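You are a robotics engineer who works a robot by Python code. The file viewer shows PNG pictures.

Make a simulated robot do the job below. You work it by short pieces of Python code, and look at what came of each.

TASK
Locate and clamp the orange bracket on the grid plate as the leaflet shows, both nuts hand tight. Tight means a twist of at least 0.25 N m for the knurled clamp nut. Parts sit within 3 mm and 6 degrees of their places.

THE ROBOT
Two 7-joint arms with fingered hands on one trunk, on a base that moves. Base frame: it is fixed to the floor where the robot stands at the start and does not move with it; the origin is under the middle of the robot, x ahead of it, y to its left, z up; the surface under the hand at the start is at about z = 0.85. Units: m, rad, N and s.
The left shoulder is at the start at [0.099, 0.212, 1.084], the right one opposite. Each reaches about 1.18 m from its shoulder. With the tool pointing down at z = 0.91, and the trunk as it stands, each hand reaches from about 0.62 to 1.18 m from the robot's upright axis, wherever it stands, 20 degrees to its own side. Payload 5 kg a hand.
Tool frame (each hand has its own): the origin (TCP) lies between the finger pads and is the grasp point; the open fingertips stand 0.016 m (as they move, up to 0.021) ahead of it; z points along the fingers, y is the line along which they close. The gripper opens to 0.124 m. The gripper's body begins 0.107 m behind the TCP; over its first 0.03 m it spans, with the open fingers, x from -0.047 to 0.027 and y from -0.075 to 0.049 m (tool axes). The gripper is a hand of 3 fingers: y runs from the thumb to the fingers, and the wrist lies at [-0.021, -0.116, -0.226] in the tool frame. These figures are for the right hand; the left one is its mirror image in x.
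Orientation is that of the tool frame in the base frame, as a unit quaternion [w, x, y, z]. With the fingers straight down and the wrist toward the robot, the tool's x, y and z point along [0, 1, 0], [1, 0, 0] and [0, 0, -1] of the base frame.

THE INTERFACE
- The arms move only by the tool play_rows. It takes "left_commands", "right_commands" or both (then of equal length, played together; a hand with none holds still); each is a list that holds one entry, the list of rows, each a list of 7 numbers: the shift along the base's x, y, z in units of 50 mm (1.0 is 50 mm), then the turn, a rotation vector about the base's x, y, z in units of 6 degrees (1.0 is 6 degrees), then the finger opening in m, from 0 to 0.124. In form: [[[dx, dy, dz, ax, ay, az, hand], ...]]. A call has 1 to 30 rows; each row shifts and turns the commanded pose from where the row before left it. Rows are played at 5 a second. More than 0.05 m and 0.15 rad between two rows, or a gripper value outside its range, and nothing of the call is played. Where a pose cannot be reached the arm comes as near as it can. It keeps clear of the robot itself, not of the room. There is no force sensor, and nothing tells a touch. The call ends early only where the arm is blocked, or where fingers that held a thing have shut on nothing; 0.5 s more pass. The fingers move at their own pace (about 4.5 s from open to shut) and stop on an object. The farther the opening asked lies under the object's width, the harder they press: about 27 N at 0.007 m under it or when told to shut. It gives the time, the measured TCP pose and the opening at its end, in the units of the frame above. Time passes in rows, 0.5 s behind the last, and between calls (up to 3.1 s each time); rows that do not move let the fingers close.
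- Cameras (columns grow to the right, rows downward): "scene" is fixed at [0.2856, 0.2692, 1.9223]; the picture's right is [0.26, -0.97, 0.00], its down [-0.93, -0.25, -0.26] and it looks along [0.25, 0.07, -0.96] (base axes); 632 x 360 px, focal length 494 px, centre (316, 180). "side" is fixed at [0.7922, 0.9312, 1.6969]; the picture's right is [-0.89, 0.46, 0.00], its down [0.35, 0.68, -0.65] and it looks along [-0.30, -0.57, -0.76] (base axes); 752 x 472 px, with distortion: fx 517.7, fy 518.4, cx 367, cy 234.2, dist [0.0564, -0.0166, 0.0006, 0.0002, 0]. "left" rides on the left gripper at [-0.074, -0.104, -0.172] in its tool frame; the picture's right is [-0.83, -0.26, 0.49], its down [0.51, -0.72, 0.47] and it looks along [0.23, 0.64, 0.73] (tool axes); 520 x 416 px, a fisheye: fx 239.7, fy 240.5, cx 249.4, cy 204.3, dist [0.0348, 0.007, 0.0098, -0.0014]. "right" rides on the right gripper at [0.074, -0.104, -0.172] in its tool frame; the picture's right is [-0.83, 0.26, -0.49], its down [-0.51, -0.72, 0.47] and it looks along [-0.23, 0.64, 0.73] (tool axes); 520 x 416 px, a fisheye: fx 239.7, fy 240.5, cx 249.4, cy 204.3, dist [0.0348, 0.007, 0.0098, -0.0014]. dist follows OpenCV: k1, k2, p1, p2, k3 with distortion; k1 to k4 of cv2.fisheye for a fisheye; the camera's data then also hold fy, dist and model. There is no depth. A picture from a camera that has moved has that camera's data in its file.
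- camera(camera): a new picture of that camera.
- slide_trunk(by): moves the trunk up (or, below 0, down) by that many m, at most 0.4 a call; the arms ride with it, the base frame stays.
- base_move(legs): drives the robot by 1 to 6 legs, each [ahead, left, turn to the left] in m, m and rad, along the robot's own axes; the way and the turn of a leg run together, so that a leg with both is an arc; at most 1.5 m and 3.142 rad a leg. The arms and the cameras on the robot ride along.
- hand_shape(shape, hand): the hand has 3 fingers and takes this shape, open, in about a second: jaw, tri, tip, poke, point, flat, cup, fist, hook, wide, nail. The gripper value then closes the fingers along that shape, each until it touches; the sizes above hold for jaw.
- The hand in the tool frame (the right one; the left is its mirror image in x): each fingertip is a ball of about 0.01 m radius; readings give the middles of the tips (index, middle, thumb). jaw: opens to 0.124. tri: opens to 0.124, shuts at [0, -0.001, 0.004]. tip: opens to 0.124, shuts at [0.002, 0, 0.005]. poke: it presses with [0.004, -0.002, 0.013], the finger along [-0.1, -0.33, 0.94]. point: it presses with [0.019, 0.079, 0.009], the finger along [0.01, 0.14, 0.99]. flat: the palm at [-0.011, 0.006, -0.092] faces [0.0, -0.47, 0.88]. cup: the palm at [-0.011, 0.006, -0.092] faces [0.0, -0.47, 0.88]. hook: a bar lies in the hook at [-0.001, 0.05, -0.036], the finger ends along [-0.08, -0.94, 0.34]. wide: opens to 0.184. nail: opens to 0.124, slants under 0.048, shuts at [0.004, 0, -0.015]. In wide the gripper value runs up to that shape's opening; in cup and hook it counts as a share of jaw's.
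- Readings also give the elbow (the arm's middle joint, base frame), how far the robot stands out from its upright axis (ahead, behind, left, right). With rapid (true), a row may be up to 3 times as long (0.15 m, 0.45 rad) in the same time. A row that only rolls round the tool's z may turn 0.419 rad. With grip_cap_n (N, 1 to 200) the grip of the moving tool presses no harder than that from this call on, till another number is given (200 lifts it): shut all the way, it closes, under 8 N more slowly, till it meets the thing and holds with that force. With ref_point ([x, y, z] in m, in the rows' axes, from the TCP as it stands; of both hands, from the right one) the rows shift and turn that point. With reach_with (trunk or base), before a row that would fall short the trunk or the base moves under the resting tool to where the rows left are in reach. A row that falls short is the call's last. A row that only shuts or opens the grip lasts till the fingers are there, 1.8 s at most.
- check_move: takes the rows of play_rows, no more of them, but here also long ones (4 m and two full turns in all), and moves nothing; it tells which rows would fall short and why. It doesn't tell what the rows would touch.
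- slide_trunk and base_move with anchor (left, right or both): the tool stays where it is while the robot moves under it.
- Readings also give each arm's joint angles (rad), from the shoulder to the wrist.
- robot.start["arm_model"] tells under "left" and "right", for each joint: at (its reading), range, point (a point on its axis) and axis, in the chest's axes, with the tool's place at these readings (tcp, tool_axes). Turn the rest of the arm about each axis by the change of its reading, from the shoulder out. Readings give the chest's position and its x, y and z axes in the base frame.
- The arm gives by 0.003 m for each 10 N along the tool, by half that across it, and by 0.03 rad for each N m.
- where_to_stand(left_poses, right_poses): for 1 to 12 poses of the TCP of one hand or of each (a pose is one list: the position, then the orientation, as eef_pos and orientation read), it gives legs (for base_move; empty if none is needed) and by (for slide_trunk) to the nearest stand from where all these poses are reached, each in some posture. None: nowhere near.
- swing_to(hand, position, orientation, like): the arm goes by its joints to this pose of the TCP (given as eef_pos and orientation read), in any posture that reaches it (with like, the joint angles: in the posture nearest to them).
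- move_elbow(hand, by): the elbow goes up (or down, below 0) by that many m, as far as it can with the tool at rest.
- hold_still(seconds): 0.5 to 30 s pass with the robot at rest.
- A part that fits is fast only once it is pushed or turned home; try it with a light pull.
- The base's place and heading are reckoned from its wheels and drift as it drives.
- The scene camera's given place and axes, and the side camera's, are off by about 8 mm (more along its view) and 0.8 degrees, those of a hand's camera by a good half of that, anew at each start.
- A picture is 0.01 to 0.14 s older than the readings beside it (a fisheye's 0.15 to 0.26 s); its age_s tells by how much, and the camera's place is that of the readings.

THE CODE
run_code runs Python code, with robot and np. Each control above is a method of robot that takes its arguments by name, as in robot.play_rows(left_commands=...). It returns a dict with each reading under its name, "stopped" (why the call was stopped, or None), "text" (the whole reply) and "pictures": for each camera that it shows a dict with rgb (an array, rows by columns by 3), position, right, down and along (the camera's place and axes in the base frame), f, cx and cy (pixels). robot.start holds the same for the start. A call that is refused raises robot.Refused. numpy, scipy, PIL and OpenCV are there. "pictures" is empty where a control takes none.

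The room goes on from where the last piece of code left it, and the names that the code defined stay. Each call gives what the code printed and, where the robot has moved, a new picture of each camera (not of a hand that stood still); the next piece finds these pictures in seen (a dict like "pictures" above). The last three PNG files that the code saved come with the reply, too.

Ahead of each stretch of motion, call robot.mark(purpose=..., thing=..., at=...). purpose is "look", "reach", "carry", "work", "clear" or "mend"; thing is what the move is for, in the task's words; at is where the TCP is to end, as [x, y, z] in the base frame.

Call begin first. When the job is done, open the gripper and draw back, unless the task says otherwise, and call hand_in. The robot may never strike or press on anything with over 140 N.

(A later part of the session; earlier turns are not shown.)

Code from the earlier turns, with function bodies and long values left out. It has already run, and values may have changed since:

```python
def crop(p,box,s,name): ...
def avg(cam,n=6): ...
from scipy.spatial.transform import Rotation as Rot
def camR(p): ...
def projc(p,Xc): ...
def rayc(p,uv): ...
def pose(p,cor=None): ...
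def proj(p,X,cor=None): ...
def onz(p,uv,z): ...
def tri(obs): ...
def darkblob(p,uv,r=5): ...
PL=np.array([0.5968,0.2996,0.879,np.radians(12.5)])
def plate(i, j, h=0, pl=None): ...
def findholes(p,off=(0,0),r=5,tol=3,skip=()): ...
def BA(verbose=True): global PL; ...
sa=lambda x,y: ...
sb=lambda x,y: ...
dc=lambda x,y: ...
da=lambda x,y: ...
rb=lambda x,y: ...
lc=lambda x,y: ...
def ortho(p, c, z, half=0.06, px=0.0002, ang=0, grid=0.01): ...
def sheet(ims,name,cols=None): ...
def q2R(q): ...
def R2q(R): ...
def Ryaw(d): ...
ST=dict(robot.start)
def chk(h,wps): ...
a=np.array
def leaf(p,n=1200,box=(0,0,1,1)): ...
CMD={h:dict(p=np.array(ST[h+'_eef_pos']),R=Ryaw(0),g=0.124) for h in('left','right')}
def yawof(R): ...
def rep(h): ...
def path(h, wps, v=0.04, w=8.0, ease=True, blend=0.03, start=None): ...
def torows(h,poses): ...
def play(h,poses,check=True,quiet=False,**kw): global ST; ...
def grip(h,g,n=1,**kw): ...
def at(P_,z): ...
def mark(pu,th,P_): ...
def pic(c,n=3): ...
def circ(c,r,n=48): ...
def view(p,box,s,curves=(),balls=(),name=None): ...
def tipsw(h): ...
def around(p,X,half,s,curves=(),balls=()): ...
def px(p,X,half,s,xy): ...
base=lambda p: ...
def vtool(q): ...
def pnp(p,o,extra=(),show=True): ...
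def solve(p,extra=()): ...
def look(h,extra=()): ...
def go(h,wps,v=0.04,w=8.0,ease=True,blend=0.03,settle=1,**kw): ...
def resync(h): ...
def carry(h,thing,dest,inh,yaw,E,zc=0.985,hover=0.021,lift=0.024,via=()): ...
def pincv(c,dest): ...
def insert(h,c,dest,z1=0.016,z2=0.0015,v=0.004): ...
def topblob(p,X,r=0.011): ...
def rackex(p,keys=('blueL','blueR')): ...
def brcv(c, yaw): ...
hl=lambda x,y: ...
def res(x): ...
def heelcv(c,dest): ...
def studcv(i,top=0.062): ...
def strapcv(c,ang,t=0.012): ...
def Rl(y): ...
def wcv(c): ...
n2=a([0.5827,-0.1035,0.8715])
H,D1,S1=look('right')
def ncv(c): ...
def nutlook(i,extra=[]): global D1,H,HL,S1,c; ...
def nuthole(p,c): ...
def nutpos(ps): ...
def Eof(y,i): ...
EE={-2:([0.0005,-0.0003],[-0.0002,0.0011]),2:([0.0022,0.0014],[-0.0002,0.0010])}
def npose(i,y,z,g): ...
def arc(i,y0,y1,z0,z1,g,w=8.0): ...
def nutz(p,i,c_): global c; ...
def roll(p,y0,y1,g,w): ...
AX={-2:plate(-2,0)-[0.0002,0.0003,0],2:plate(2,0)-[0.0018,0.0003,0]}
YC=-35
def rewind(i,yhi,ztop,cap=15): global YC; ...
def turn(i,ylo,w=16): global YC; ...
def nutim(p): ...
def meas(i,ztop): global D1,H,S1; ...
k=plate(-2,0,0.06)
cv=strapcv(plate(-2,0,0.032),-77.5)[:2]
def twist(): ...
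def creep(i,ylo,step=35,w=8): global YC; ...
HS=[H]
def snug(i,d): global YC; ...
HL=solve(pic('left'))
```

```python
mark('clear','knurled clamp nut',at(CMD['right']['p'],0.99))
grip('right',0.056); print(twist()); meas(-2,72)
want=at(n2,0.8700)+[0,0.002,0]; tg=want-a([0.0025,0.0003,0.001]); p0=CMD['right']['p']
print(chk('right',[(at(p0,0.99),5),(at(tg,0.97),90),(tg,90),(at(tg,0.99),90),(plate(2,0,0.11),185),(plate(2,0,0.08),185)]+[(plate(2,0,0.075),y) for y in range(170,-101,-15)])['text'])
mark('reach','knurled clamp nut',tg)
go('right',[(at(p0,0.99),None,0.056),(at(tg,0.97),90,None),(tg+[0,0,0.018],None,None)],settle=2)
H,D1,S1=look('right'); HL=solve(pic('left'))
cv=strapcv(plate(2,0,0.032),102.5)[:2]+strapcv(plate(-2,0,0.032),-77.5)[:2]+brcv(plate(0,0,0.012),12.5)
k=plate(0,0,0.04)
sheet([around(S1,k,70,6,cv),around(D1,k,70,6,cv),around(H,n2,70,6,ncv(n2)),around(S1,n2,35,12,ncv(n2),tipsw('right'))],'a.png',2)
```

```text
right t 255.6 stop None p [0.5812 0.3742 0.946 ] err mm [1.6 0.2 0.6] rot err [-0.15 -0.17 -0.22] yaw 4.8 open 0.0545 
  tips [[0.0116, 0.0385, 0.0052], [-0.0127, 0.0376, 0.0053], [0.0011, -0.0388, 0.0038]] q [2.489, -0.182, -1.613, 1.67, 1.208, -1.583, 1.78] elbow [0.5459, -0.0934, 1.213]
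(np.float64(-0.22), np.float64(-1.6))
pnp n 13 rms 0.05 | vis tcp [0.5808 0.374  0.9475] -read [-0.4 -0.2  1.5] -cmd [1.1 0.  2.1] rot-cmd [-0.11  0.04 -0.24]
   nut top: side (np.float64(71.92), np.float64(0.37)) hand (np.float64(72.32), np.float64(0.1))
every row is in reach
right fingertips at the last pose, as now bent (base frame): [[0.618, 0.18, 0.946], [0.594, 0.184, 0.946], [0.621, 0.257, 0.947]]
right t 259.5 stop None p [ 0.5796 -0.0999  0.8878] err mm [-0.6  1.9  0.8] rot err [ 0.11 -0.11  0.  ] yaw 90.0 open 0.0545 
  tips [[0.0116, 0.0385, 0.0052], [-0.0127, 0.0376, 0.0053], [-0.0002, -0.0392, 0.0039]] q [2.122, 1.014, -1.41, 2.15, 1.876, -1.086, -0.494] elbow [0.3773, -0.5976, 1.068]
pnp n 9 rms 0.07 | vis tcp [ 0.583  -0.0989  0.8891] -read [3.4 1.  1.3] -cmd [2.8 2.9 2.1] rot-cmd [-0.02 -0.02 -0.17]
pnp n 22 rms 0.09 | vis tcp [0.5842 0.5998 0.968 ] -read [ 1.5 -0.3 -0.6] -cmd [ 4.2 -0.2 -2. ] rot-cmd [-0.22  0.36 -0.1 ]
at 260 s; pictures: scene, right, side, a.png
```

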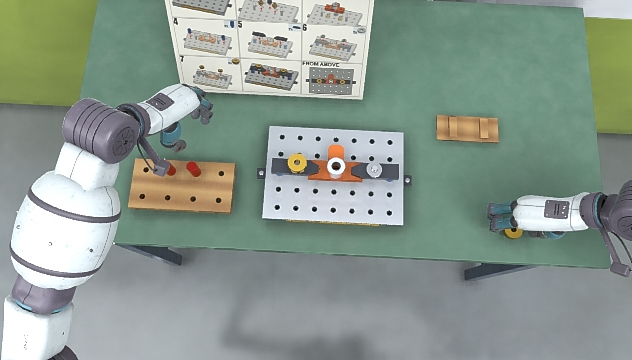

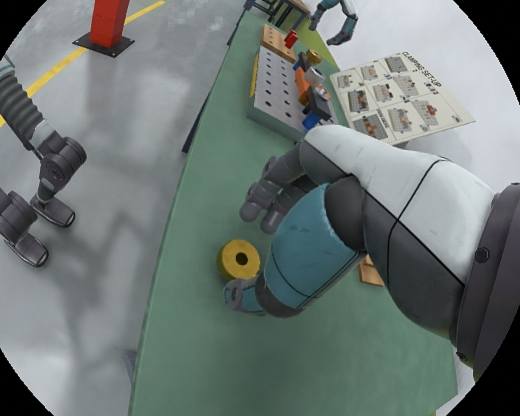

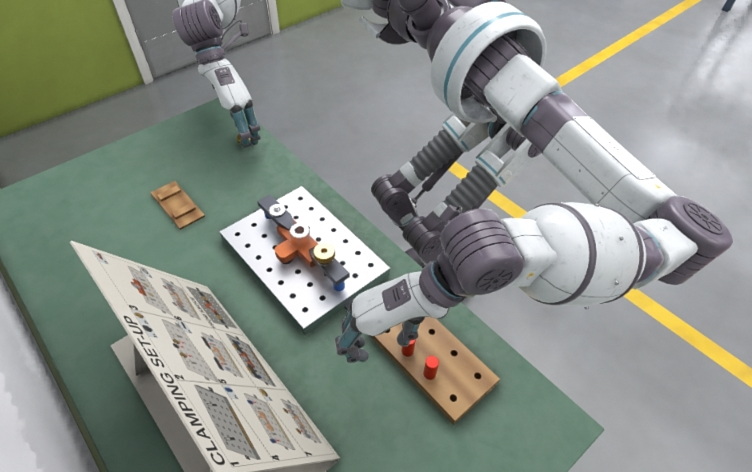

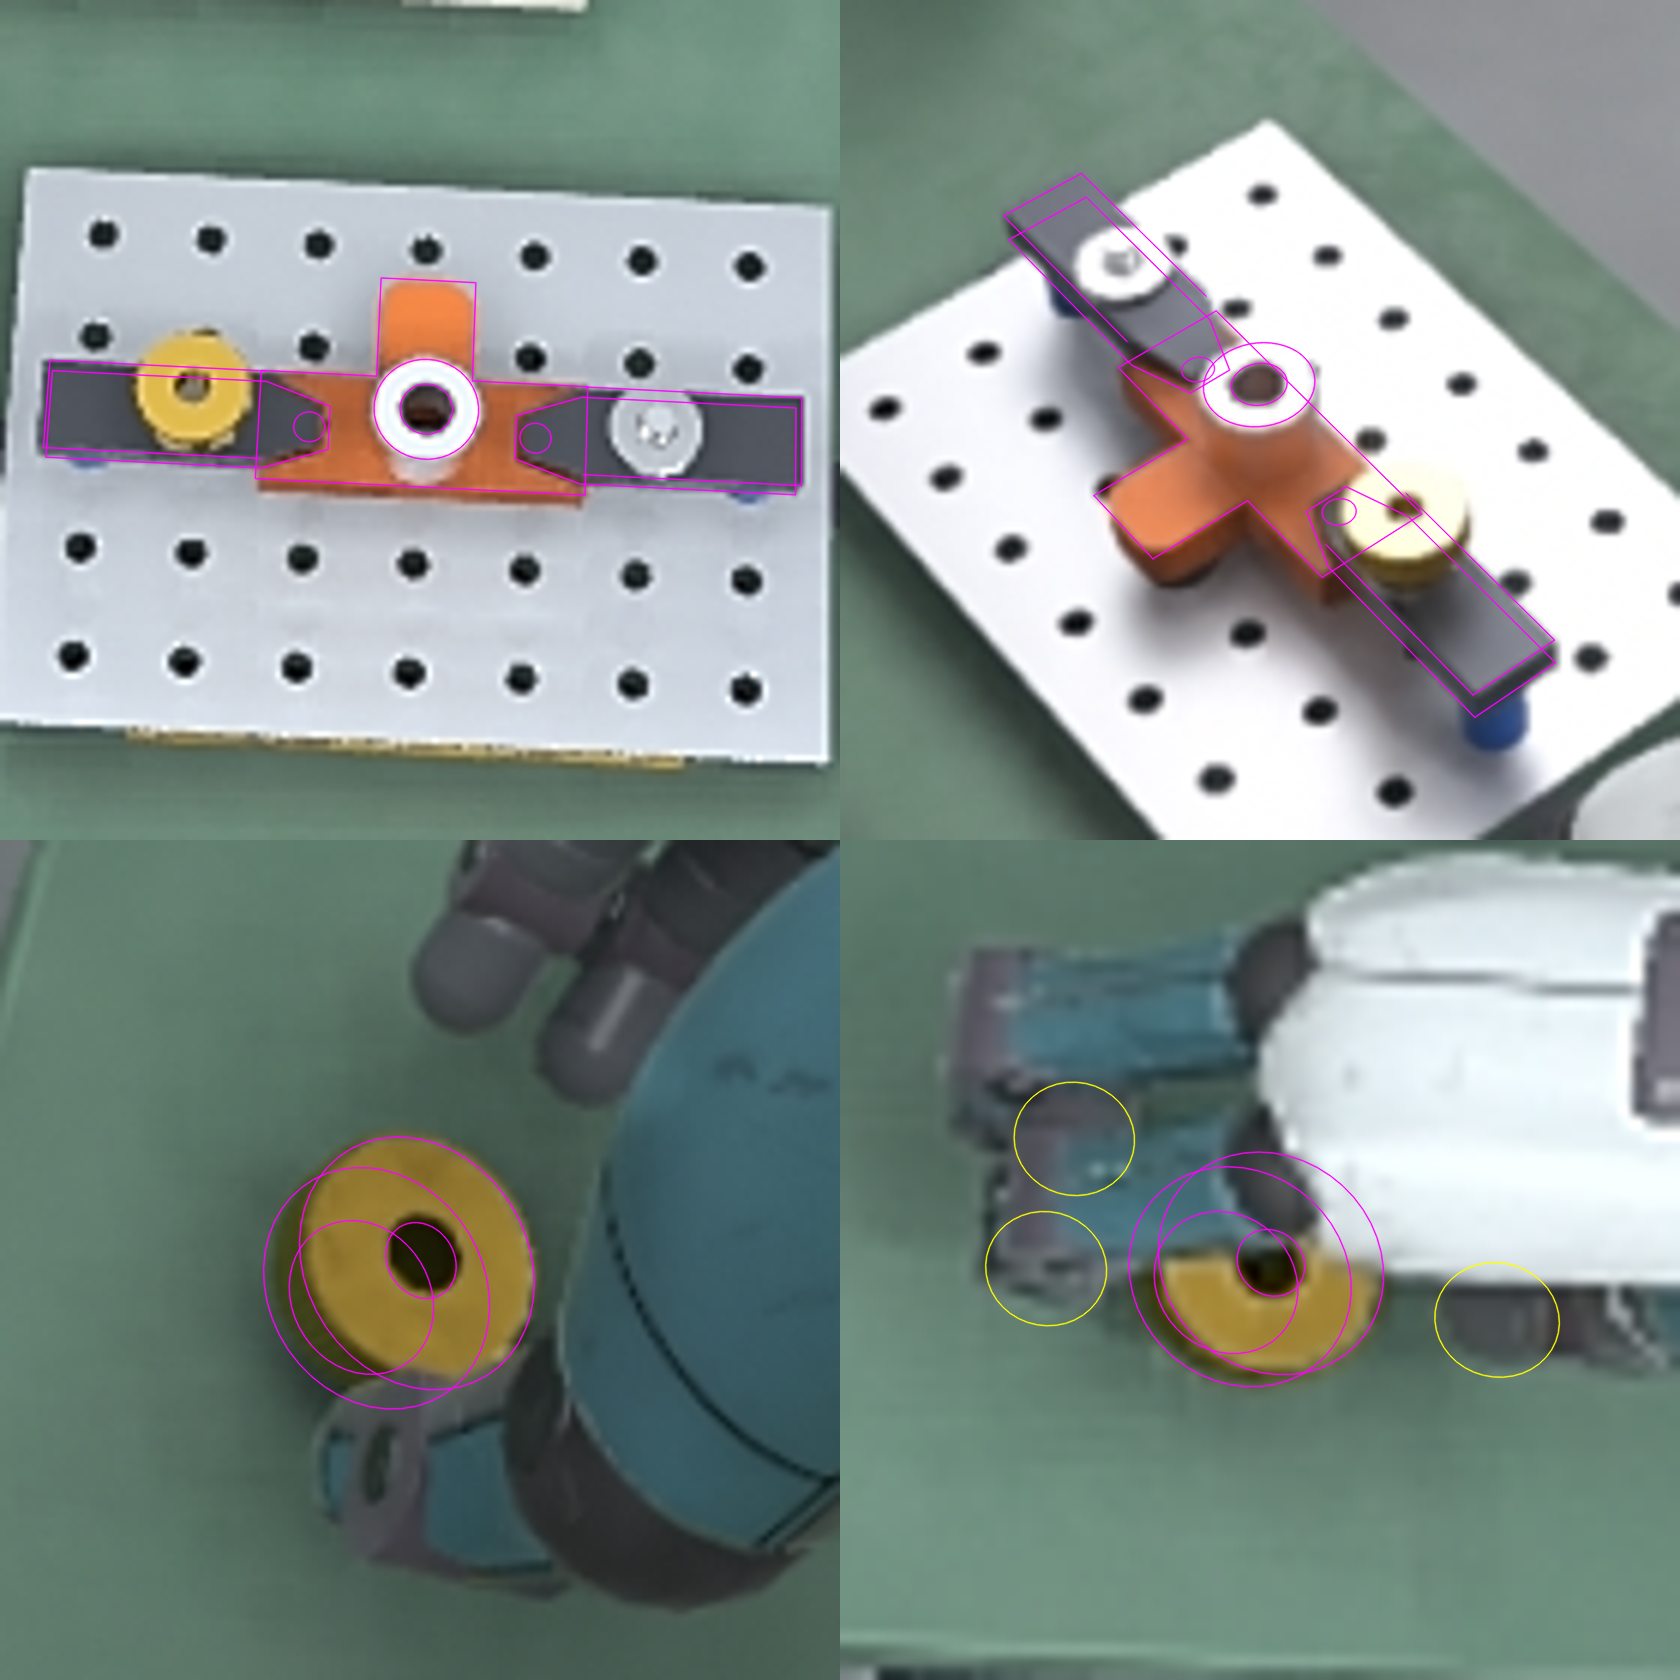

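```python
want=at(n2,0.8702)+[0.0003,0.003,0]
go('right',[(CMD['right']['p']+want-H['vp'],None,0.050)],v=0.008,settle=0,grip_cap_n=15)
grip('right',0.0,grip_cap_n=15)
i0=view(pic('right'),(210,210,290,290),7)
assert 0.026<ST['right_opening']<0.042
inh=a([-0.0005,-0.0035,-0.0015])
dest=plate(2,0,0.083)
tg=dest-Ryaw(180)@inh-a([0.001,0.001,0.0015]); mark('carry','knurled clamp nut',tg)
p0=CMD['right']['p']
ps=path('right',[(p0+[0,0,0.016],None,None)],v=0.008,ease=False)
ps+=path('right',[(at(p0,0.975),None,None),(at(tg,0.99),180,None),(tg+[0,0,0.006],None,None)],v=0.035,start=ps[-1])
play('right',ps+ps[-1:]*2)
nutlook(2,[i0]); X=nutpos([H,D1,HL])
```

```text
right t 260.9 stop None p [ 0.5793 -0.1023  0.8682] err mm [-0.9  1.1  0.1] rot err [ 0.11 -0.11  0.  ] yaw 90.0 open 0.0502 
  tips [[0.0128, 0.0346, 0.0052], [-0.0134, 0.0342, 0.0046], [-0.0002, -0.0361, 0.0031]] q [2.117, 1.021, -1.443, 2.154, 1.859, -1.056, -0.51] elbow [0.3786, -0.6012, 1.0629]
right t 262.6 stop None p [ 0.5792 -0.1024  0.8679] err mm [-1.   1.  -0.2] rot err [ 0.11 -0.11  0.  ] yaw 90.0 open 0.0323 
  tips [[0.0118, 0.0223, 0.0042], [-0.0131, 0.0236, 0.0045], [0.0002, -0.029, 0.0027]] q [2.115, 1.021, -1.443, 2.154, 1.859, -1.056, -0.51] elbow [0.3786, -0.6012, 1.0629]
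right t 266.9 stop None p [0.6114 0.2192 0.9633] err mm [1.4 2.6 1. ] rot err [-0.16  0.   -0.32] yaw 179.7 open 0.029 
  tips [[0.0118, 0.0223, 0.0042], [-0.0131, 0.0236, 0.0045], [0.0002, -0.029, 0.0027]] q [2.307, -0.007, -1.489, 1.285, 2.288, -1.817, -1.719] elbow [0.5741, -0.1763, 1.1379]
pnp n 14 rms 0.05 | vis tcp [0.6112 0.2186 0.9641] -read [-0.2 -0.6  0.8] -cmd [1.2 2.  1.8] rot-cmd [-0.26 -0.2  -0.37]
pnp n 21 rms 0.05 | vis tcp [0.5844 0.5997 0.9681] -read [ 1.5 -0.4 -0.2] -cmd [ 4.4 -0.3 -1.9] rot-cmd [-0.2   0.44 -0.14]
nut by hand - dest [0.2 1.  6.3]
nut seen - dest [-1.4  0.8  6.8] [-0.01  0.13  0.13 -0.25  0.03  0.04] in hand [-0.2 -1.9 -2. ]
at 267 s; pictures: scene, right, side, a.png
```

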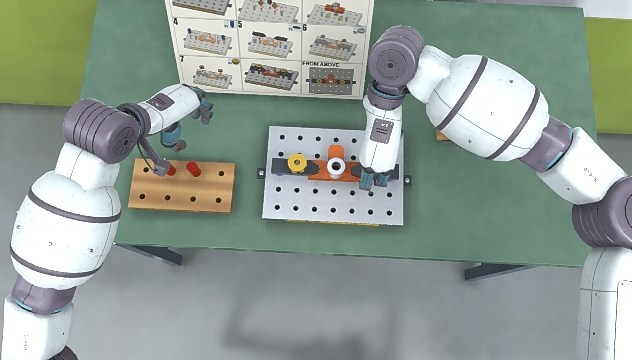

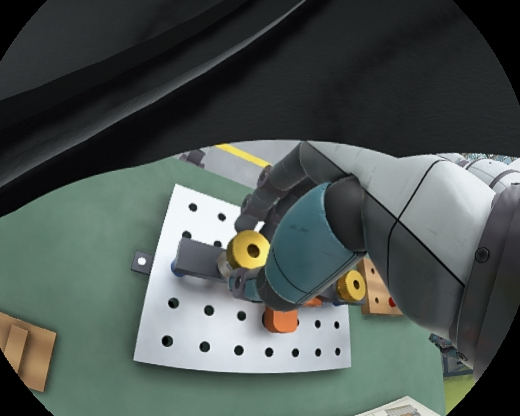

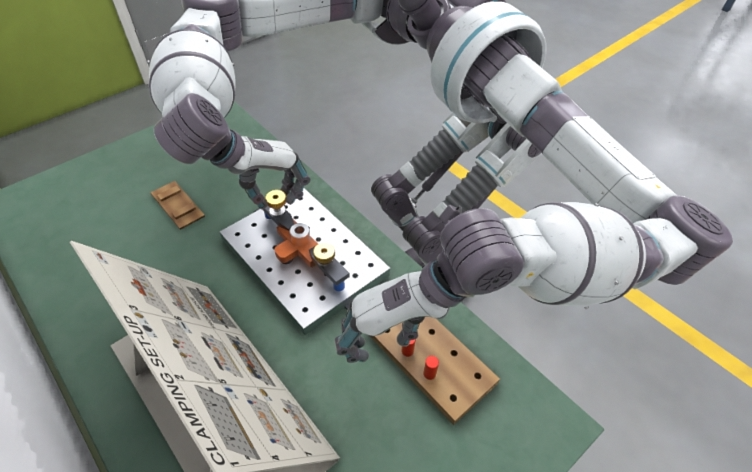

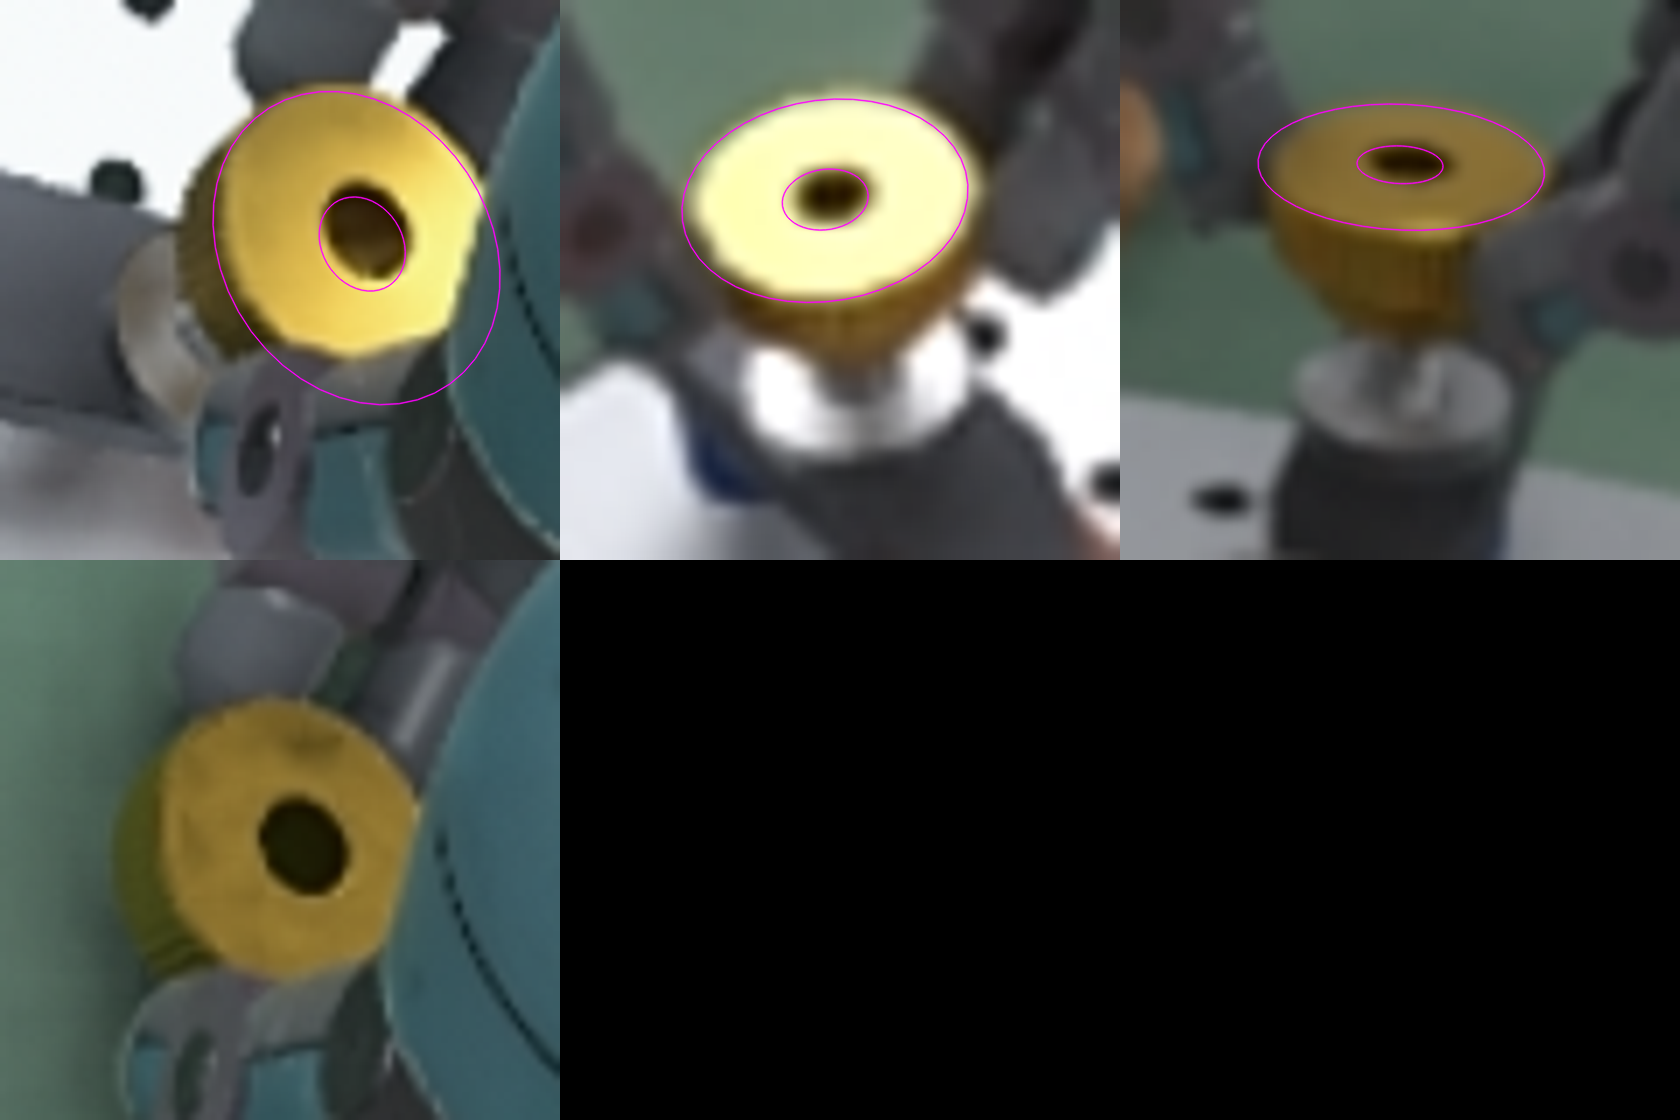

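```python
c=X; inh=(c-H['vp'])@H['vR']
insert('right',c,dest,z1=0.0042,z2=-0.0052,v=0.002)
nutlook(2); X=nutpos([H,D1,HL])
```

```text
right t 268.6 stop None p [0.6114 0.2162 0.952 ] err mm [-0.   0.4  1.8] rot err [-0.08 -0.08 -0.4 ] yaw 179.6 open 0.0306 
  tips [[0.0126, 0.02, 0.0036], [-0.0122, 0.0227, 0.0048], [-0.0015, -0.029, 0.0032]] q [2.292, 0.0, -1.489, 1.295, 2.274, -1.81, -1.721] elbow [0.5736, -0.1759, 1.1347]
pnp n 14 rms 0.06 | vis tcp [0.6124 0.2173 0.9533] -read [1.  1.1 1.3] -cmd [1.  1.4 3. ] rot-cmd [-0.09 -0.19 -0.46]
pnp n 21 rms 0.04 | vis tcp [0.5843 0.6    0.9678] -read [ 1.4  0.  -0.7] -cmd [ 4.3  0.  -2.2] rot-cmd [-0.21  0.4  -0.11]
nut by hand - dest [-0.2 -0.6 -4. ]
nut seen - dest [ 0.2 -0.2 -3.3] [ 0.02 -0.08 -0.13  0.15  0.   -0.  ] in hand [-0.7 -2.3 -2.7]
at 269 s; pictures: scene, right, side, a.png
```

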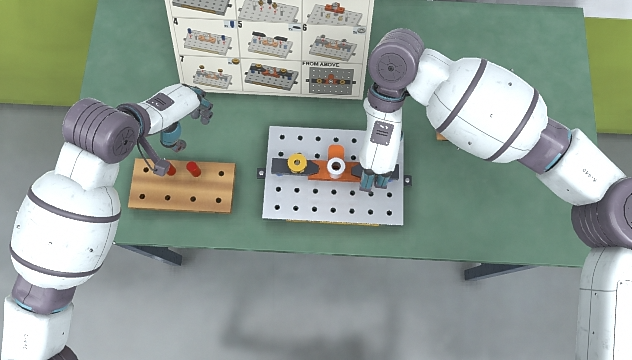

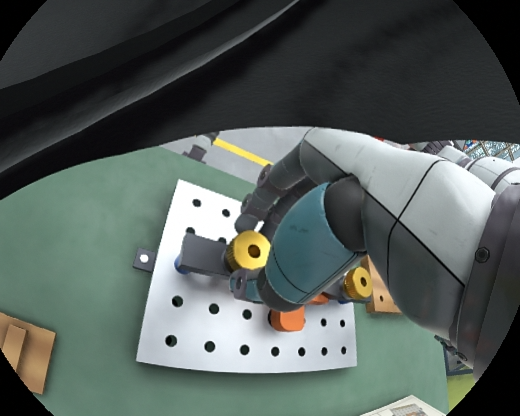

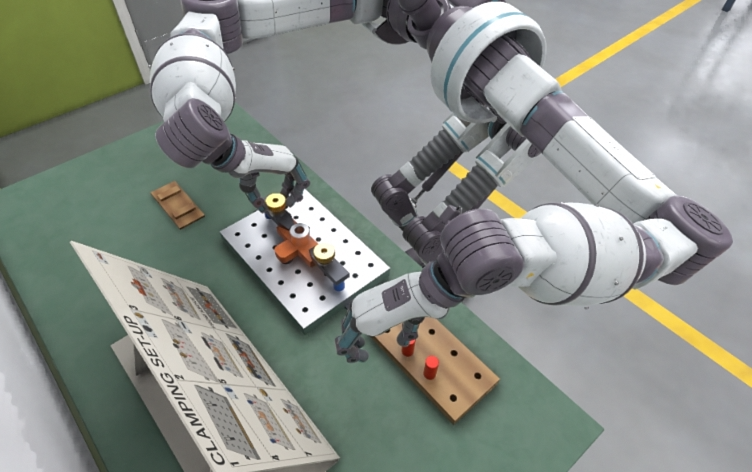

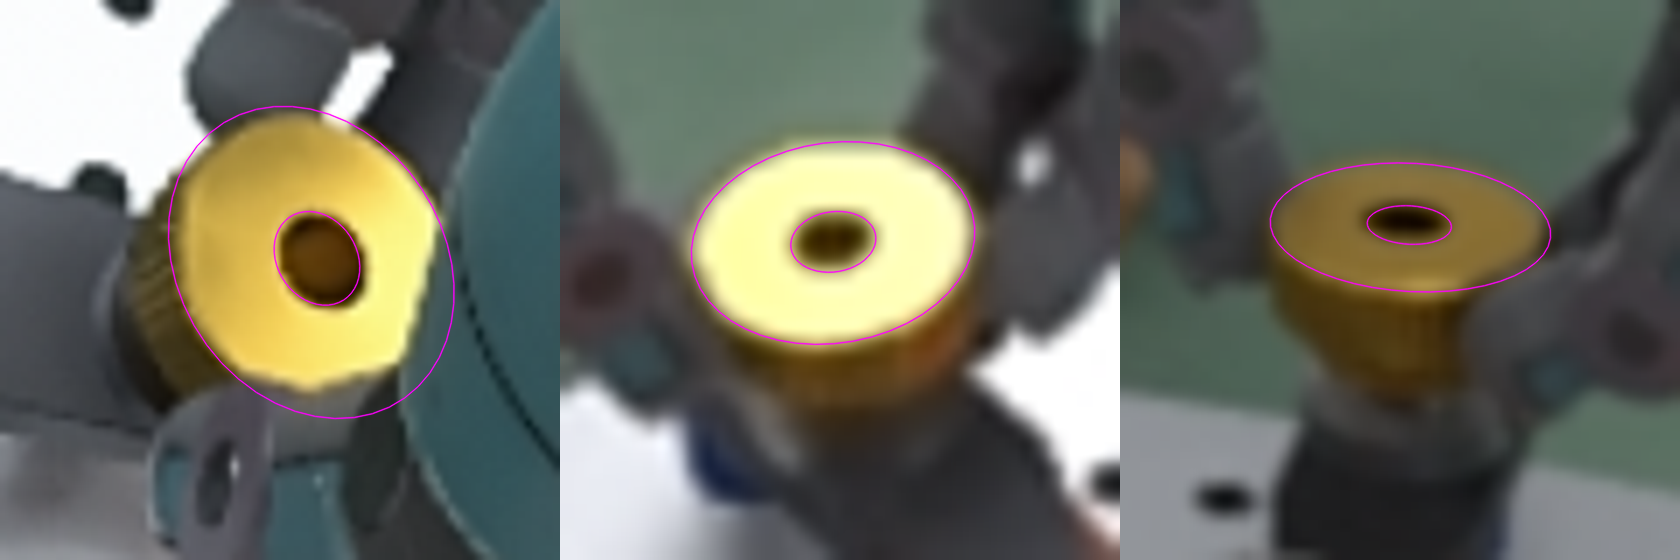

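```python
NH=a([-0.0004,-0.0021,0]); EE[2]=([0.0022,0.001],[-0.0001,0.0014])
zc=CMD['right']['p'][2]; print(npose(2,180,zc,0)['p']-CMD['right']['p'])
mark('work','knurled clamp nut',npose(2,-85,zc,0)['p'])
ps=arc(2,180,-85,zc-0.0005,zc-0.001,0.0,w=8.4)
print(len(ps))
play('right',ps); YC=-85
meas(2,78.4); nutlook(2)
```

```text
[-4.08264945e-05  4.53221096e-04  0.00000000e+00]
33
right t 276.0 stop None p [0.6151 0.2169 0.9511] err mm [2.3 0.8 1.9] rot err [-0.21 -0.35 -0.3 ] yaw -85.3 open 0.03 
  tips [[0.0119, 0.0217, 0.0052], [-0.0122, 0.0227, 0.0048], [0.0011, -0.0284, 0.0025]] q [2.602, -0.159, -1.789, 1.466, 1.918, -1.995, 3.014] elbow [0.5324, -0.1006, 1.2584]
pnp n 13 rms 0.06 | vis tcp [0.6152 0.2162 0.9522] -read [ 0.1 -0.7  1.1] -cmd [2.4 0.  3. ] rot-cmd [ 0.3  -0.28  0.59]
   nut top: side (np.float64(81.92), np.float64(4.46)) hand (np.float64(78.52), np.float64(0.62))
pnp n 13 rms 0.06 | vis tcp [0.6152 0.2162 0.9522] -read [ 0.1 -0.7  1.1] -cmd [2.4 0.  3. ] rot-cmd [ 0.3  -0.28  0.59]
pnp n 21 rms 0.05 | vis tcp [0.5845 0.5996 0.9678] -read [ 2.3 -0.  -0.8] -cmd [ 4.5 -0.4 -2.2] rot-cmd [-0.15  0.44 -0.12]
nut by hand - dest [ 0.3 -0.1 -5. ]
at 276 s; pictures: scene, right, side, a.png
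```

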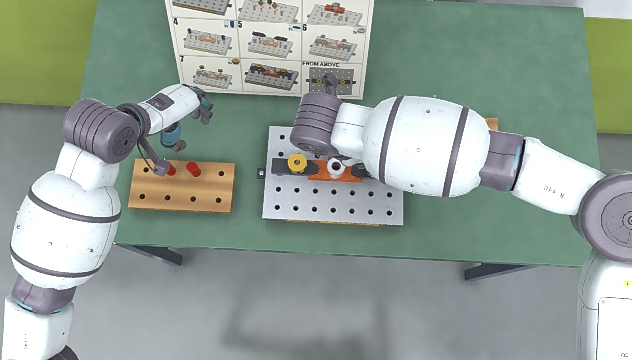

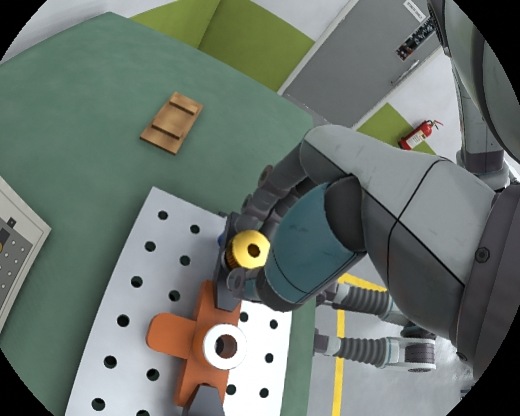

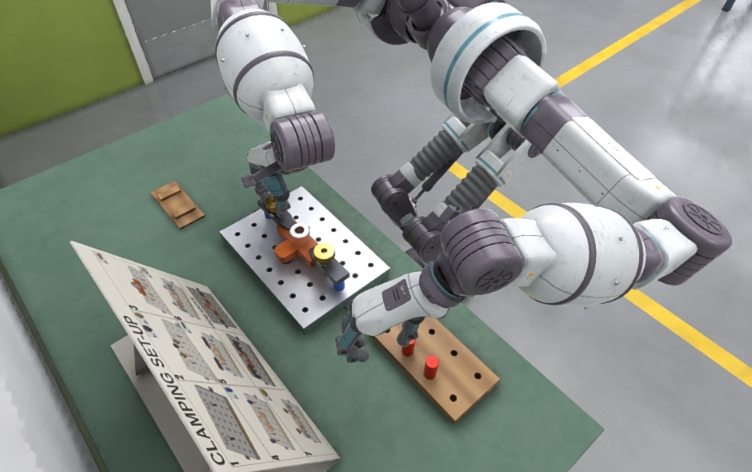

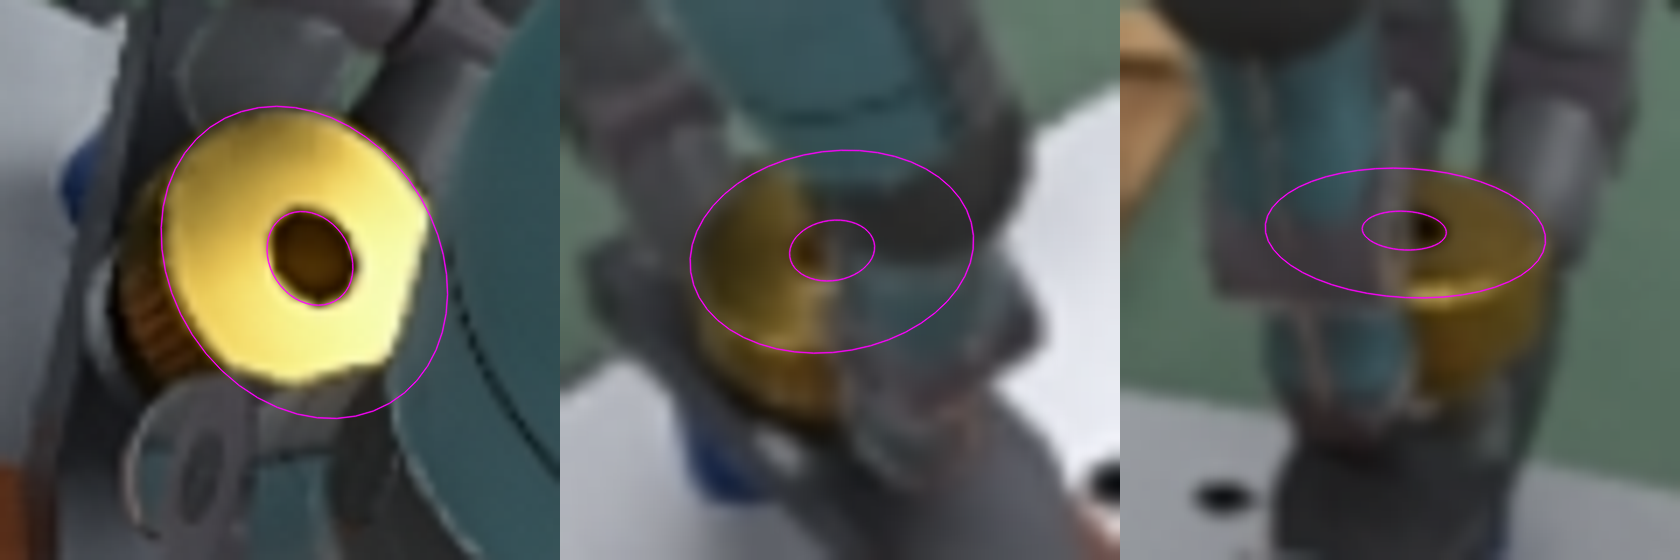

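```python
AX[2]=plate(2,0)-[0.0017,0.0005,0]
mark('work','knurled clamp nut',at(AX[2],0.947))
zt=78.45
for k_ in range(4):
    rewind(2,180,zt+0.3); zd,zh=meas(2,zt)
    assert abs((zd[0]+zh[0])/2-zt)<0.9
    turn(2,-78); zt-=258/360*1.75; print(round(zt,2),twist())
    if twist()[1]>4: break
meas(2,zt); HL=solve(pic('left')); k=plate(2,0,0.06); cv=strapcv(plate(2,0,0.032),102.5)[:2]
sheet([around(H,k,70,4,cv),around(D1,k,35,8,cv),around(HL,k,40,7,cv)],'a.png',3)
```

```text
right t 283.0 stop None p [0.6116 0.2187 0.9537] err mm [-1.2  1.1  2.2] rot err [ 0.16 -0.16 -0.16] yaw 179.8 open 0.0298 
  tips [[0.0124, 0.0233, 0.0052], [-0.0132, 0.0222, 0.0051], [0.0, -0.0286, 0.0043]] q [2.257, -0.007, -1.435, 1.288, 2.231, -1.845, -1.698] elbow [0.5758, -0.1725, 1.1136]
pnp n 13 rms 0.04 | vis tcp [0.6128 0.2183 0.9539] -read [ 1.2 -0.4  0.2] -cmd [0.  0.7 2.4] rot-cmd [ 0.06 -0.34 -0.27]
   nut top: side (np.float64(78.42), np.float64(0.02)) hand (np.float64(78.42), np.float64(0.02))
right t 287.2 stop None p [0.6125 0.2183 0.9512] err mm [-0.3  0.7 -0.3] rot err [ 0.13 -0.1  -0.41] yaw -78.4 open 0.0297 
  tips [[0.0123, 0.024, 0.0057], [-0.0126, 0.0229, 0.0039], [0.0019, -0.0278, 0.0024]] q [2.574, -0.141, -1.747, 1.51, 1.829, -2.011, 2.937] elbow [0.5399, -0.1079, 1.2476]
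77.2 (np.float64(-0.41), np.float64(-2.0))
right t 294.4 stop None p [0.6117 0.2204 0.9531] err mm [-1.1  2.8  2.8] rot err [ 0.16 -0.16 -0.32] yaw 179.7 open 0.0315 
  tips [[0.012, 0.0225, 0.0057], [-0.0121, 0.0212, 0.0033], [-0.0003, -0.029, 0.0028]] q [2.258, -0.007, -1.442, 1.292, 2.232, -1.836, -1.7] elbow [0.5786, -0.1723, 1.1121]
pnp n 13 rms 0.06 | vis tcp [0.6122 0.2195 0.9527] -read [ 0.5 -0.9 -0.4] -cmd [-0.6  1.9  2.4] rot-cmd [ 0.13 -0.36 -0.42]
   nut top: side (np.float64(77.32), np.float64(0.05)) hand (np.float64(76.82), np.float64(0.05))
right t 298.7 stop None p [0.612  0.217  0.9514] err mm [-0.8 -0.6  1.1] rot err [ 0.14 -0.22 -0.41] yaw -78.4 open 0.0287 
  tips [[0.012, 0.0242, 0.0052], [-0.0126, 0.0209, 0.0038], [-0.0001, -0.0276, 0.0028]] q [2.569, -0.14, -1.744, 1.513, 1.824, -2.014, 2.936] elbow [0.5379, -0.1087, 1.2466]
75.94 (np.float64(-0.41), np.float64(-0.2))
right t 305.6 stop None p [0.6126 0.2198 0.9503] err mm [-0.2  2.2  1.3] rot err [ 0.16 -0.16 -0.57] yaw 179.4 open 0.0294 
  tips [[0.0114, 0.024, 0.0059], [-0.0118, 0.0228, 0.0046], [0.001, -0.0276, 0.0037]] q [2.258, -0.007, -1.447, 1.288, 2.232, -1.833, -1.702] elbow [0.5769, -0.1727, 1.1164]
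pnp n 14 rms 0.05 | vis tcp [0.6138 0.2192 0.9506] -read [ 1.2 -0.6  0.3] -cmd [1.  1.6 1.6] rot-cmd [ 0.04 -0.33 -0.58]
   nut top: side (np.float64(75.67), np.float64(0.13)) hand (np.float64(75.72), np.float64(0.05))
right t 309.8 stop None p [0.6119 0.219  0.9487] err mm [-0.9  1.4 -0.3] rot err [ 0.23  0.02 -0.41] yaw -78.4 open 0.0283 
  tips [[0.0118, 0.025, 0.0048], [-0.0118, 0.0228, 0.0046], [0.0007, -0.0262, 0.0039]] q [2.569, -0.141, -1.745, 1.511, 1.826, -2.009, 2.936] elbow [0.5396, -0.1071, 1.2474]
74.69 (np.float64(-0.41), np.float64(-0.7))
right t 316.9 stop None p [0.613  0.2204 0.9495] err mm [0.2 2.8 1.7] rot err [-0.08 -0.24 -0.49] yaw 179.5 open 0.031 
  tips [[0.0119, 0.0246, 0.005], [-0.0121, 0.0228, 0.0047], [0.0002, -0.0285, 0.0037]] q [2.258, -0.009, -1.447, 1.286, 2.232, -1.834, -1.702] elbow [0.5762, -0.1718, 1.1138]
pnp n 14 rms 0.05 | vis tcp [0.6139 0.2197 0.9502] -read [ 0.9 -0.7  0.7] -cmd [1.1 2.1 2.5] rot-cmd [-0.02 -0.32 -0.52]
   nut top: side (np.float64(74.72), np.float64(0.09)) hand (np.float64(74.52), np.float64(0.05))
right t 321.2 stop None p [0.6111 0.2191 0.9482] err mm [-1.7  1.5  0.4] rot err [ 0.11  0.01 -0.18] yaw -78.2 open 0.0282 
  tips [[0.0127, 0.0239, 0.0053], [-0.0126, 0.0225, 0.0043], [0.001, -0.0263, 0.0044]] q [2.559, -0.141, -1.74, 1.513, 1.815, -2.014, 2.936] elbow [0.5426, -0.111, 1.2471]
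73.43 (np.float64(-0.18), np.float64(-1.0))
pnp n 13 rms 0.1 | vis tcp [0.6129 0.2181 0.9497] -read [ 1.8 -1.   1.5] -cmd [0.2 0.5 1.9] rot-cmd [ 0.53 -0.02  0.9 ]
   nut top: side (np.float64(77.72), np.float64(6.18)) hand (np.float64(73.27), np.float64(1.0))
pnp n 21 rms 0.05 | vis tcp [0.5839 0.5998 0.9683] -read [ 0.9 -1.1 -1.3] -cmd [ 3.9 -0.2 -1.7] rot-cmd [-0.16  0.41 -0.14]
at 321 s; pictures: scene, right, side, a.png
```

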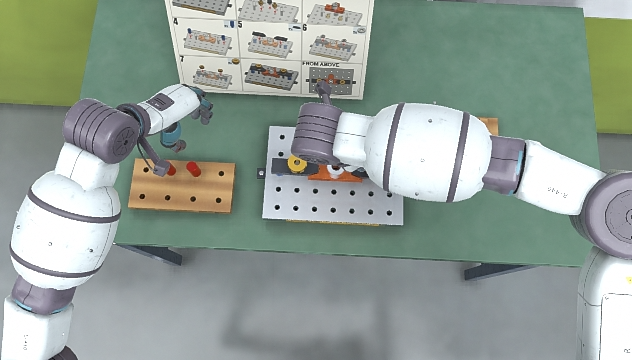

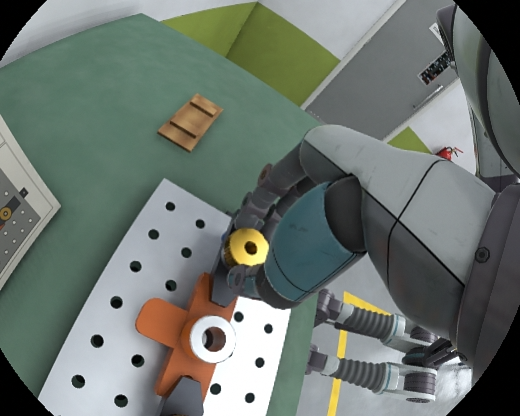

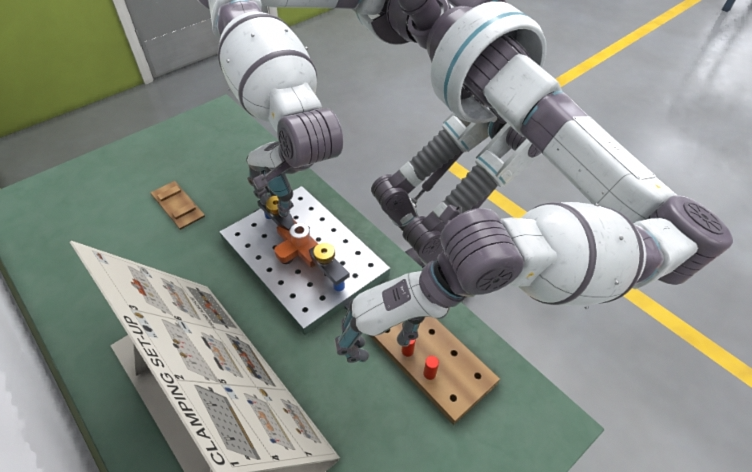

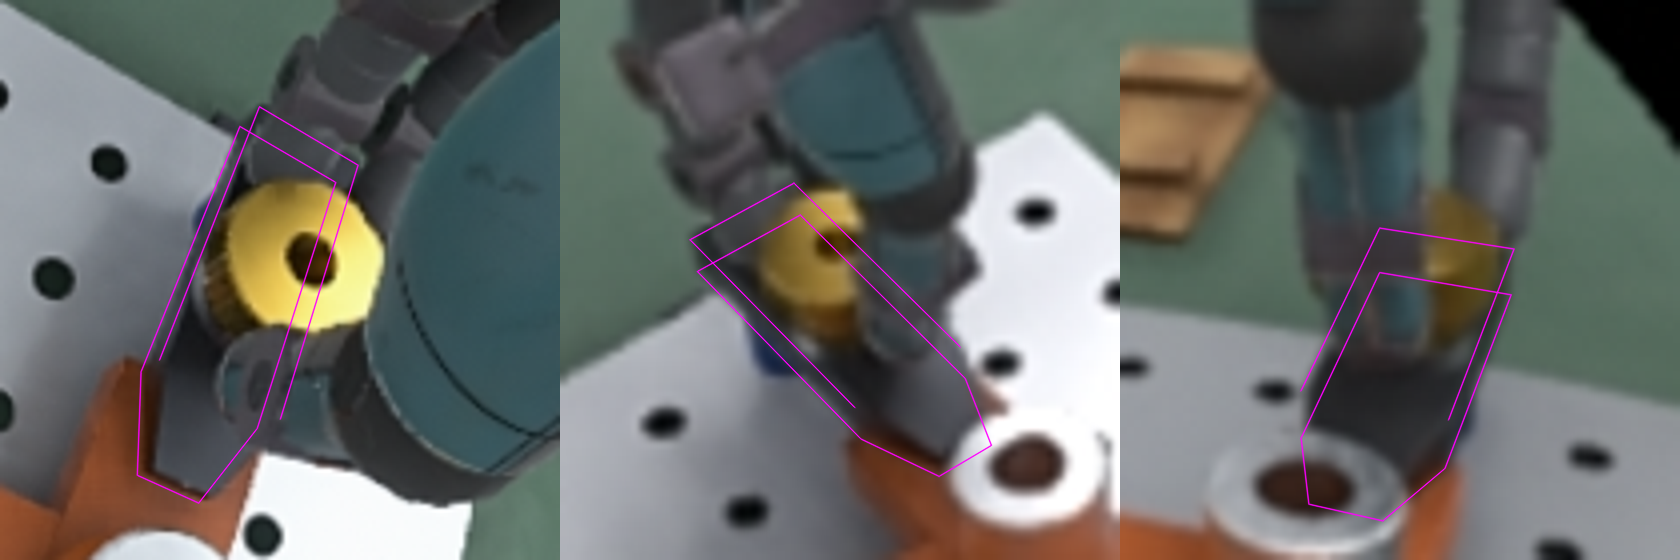

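```python
rewind(2,180,73.8,cap=200); meas(2,73.4)
turn(2,5); print(twist())
if twist()[0]<0.45 and twist()[1]<3: print(creep(2,-67,step=24,w=8))
meas(2,72.2); HL=solve(pic('left'))
sheet([around(H,k,70,4,cv),around(D1,k,35,8,cv),around(HL,k,40,7,cv)],'a.png',3)
```

```text
right t 328.4 stop None p [0.612  0.2196 0.9476] err mm [-0.8  2.   1. ] rot err [ 0.08 -0.24 -0.49] yaw 179.5 open 0.0324 
  tips [[0.0137, 0.0217, 0.0056], [-0.0121, 0.0218, 0.0044], [0.0002, -0.0294, 0.0023]] q [2.258, -0.007, -1.452, 1.29, 2.236, -1.833, -1.705] elbow [0.5751, -0.1739, 1.1137]
pnp n 13 rms 0.06 | vis tcp [0.6126 0.219  0.9481] -read [ 0.6 -0.6  0.5] -cmd [-0.2  1.4  1.5] rot-cmd [-0.05 -0.28 -0.41]
   nut top: side (np.float64(73.22), np.float64(0.12)) hand (np.float64(73.32), np.float64(0.25))
right t 331.6 stop None p [0.6131 0.2175 0.9469] err mm [ 0.3 -0.1  0.3] rot err [ 0.16  0.01 -0.22] yaw 4.8 open 0.0271 
  tips [[0.0119, 0.0218, 0.0053], [-0.0133, 0.0221, 0.0047], [-0.0022, -0.0276, 0.0029]] q [2.616, 0.138, -1.749, 1.963, 1.262, -1.419, 1.799] elbow [0.5426, -0.2427, 1.2707]
(np.float64(-0.22), np.float64(1.5))
yaw -19 lag 0.2 shear 2.7 [[0.0119, 0.0218, 0.0053], [-0.013, 0.023, 0.0053], [-0.0032, -0.0275, 0.0029]] 0.0263
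yaw -43 lag 0.29 shear 2.1 [[0.0129, 0.0212, 0.0049], [-0.0131, 0.0242, 0.005], [-0.0022, -0.0258, 0.0033]] 0.0263
yaw -67 lag 0.9 shear 3.7 [[0.0129, 0.0212, 0.0049], [-0.0131, 0.0242, 0.005], [-0.0038, -0.0266, 0.0033]] 0.0262
True
pnp n 13 rms 0.07 | vis tcp [0.6173 0.2189 0.948 ] -read [2.  0.1 1. ] -cmd [4.5 1.3 1.4] rot-cmd [ 0.56 -0.12  1.46]
   nut top: side (np.float64(72.17), np.float64(0.27)) hand (np.float64(72.17), np.float64(0.57))
pnp n 21 rms 0.05 | vis tcp [0.5855 0.6    0.9671] -read [ 2.5  0.7 -0.6] -cmd [ 5.5  0.  -2.9] rot-cmd [-0.19  0.49 -0.12]
at 335 s; pictures: scene, right, side, a.png
```

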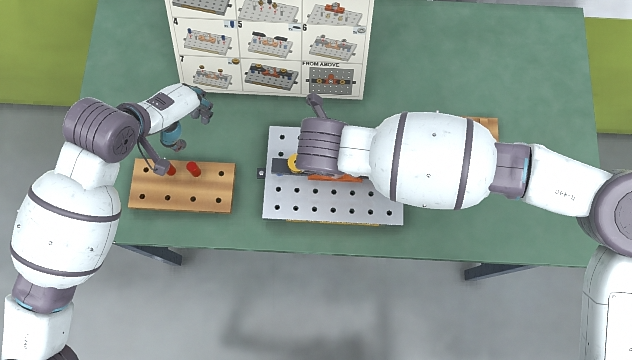

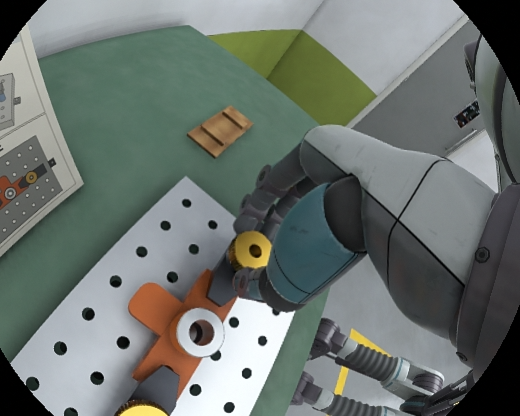

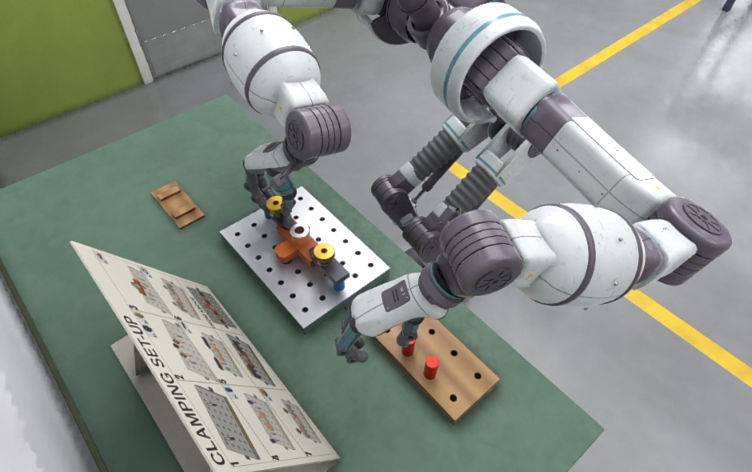

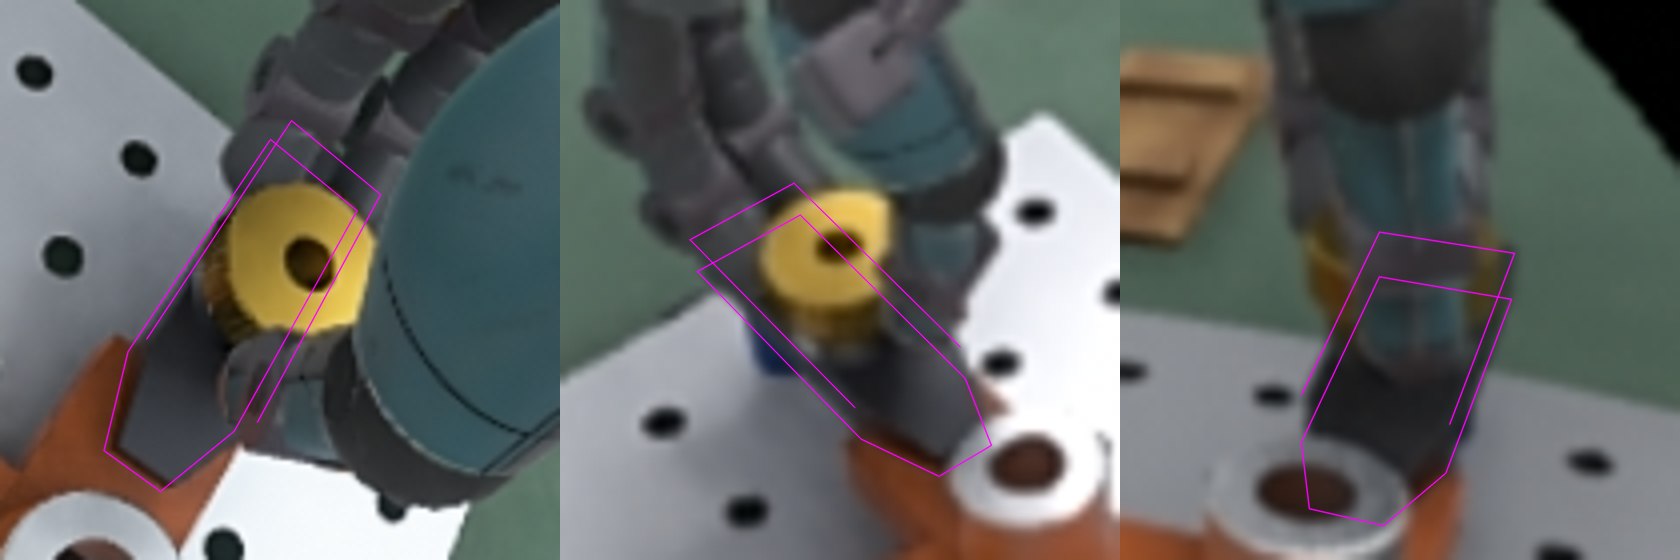

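```python
snug(2,9)
mark('clear','knurled clamp nut',[0.62,0.05,1.08])
grip('right',0.056); print(twist()); meas(2,72.1)
```

```text
right t 336.1 stop None p [0.6157 0.2184 0.9466] err mm [2.9 0.8 0. ] rot err [0.11 0.01 1.4 ] yaw -74.6 open 0.0268 
  tips [[0.0138, 0.02, 0.0041], [-0.0131, 0.0242, 0.005], [-0.0038, -0.0266, 0.0033]] q [2.564, -0.136, -1.745, 1.525, 1.784, -2.0, 2.88] elbow [0.54, -0.1103, 1.2455]
(np.float64(1.4), np.float64(4.1))
pnp n 13 rms 0.07 | vis tcp [0.6177 0.2187 0.9477] -read [2.  0.3 1.1] -cmd [4.9 1.1 1.2] rot-cmd [0.41 0.   1.16]
   nut top: side (np.float64(72.22), np.float64(4.76)) hand (np.float64(72.17), np.float64(0.36))
right t 337.8 stop None p [0.6123 0.2194 0.9464] err mm [-0.5  1.8 -0.2] rot err [ 0.09  0.24 -0.22] yaw -76.2 open 0.056 
  tips [[0.0123, 0.038, 0.0048], [-0.0126, 0.0389, 0.0055], [-0.0004, -0.0385, 0.004]] q [2.562, -0.14, -1.742, 1.52, 1.801, -2.007, 2.901] elbow [0.5412, -0.109, 1.2415]
(np.float64(-0.22), np.float64(0.3))
pnp n 13 rms 0.08 | vis tcp [0.6138 0.2189 0.9482] -read [ 1.5 -0.5  1.8] -cmd [1.  1.3 1.6] rot-cmd [ 0.42  0.37 -0.25]
   nut top: side (np.float64(72.32), np.float64(0.21)) hand (np.float64(72.52), np.float64(0.51))
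at 338 s; pictures: scene, right, side
```

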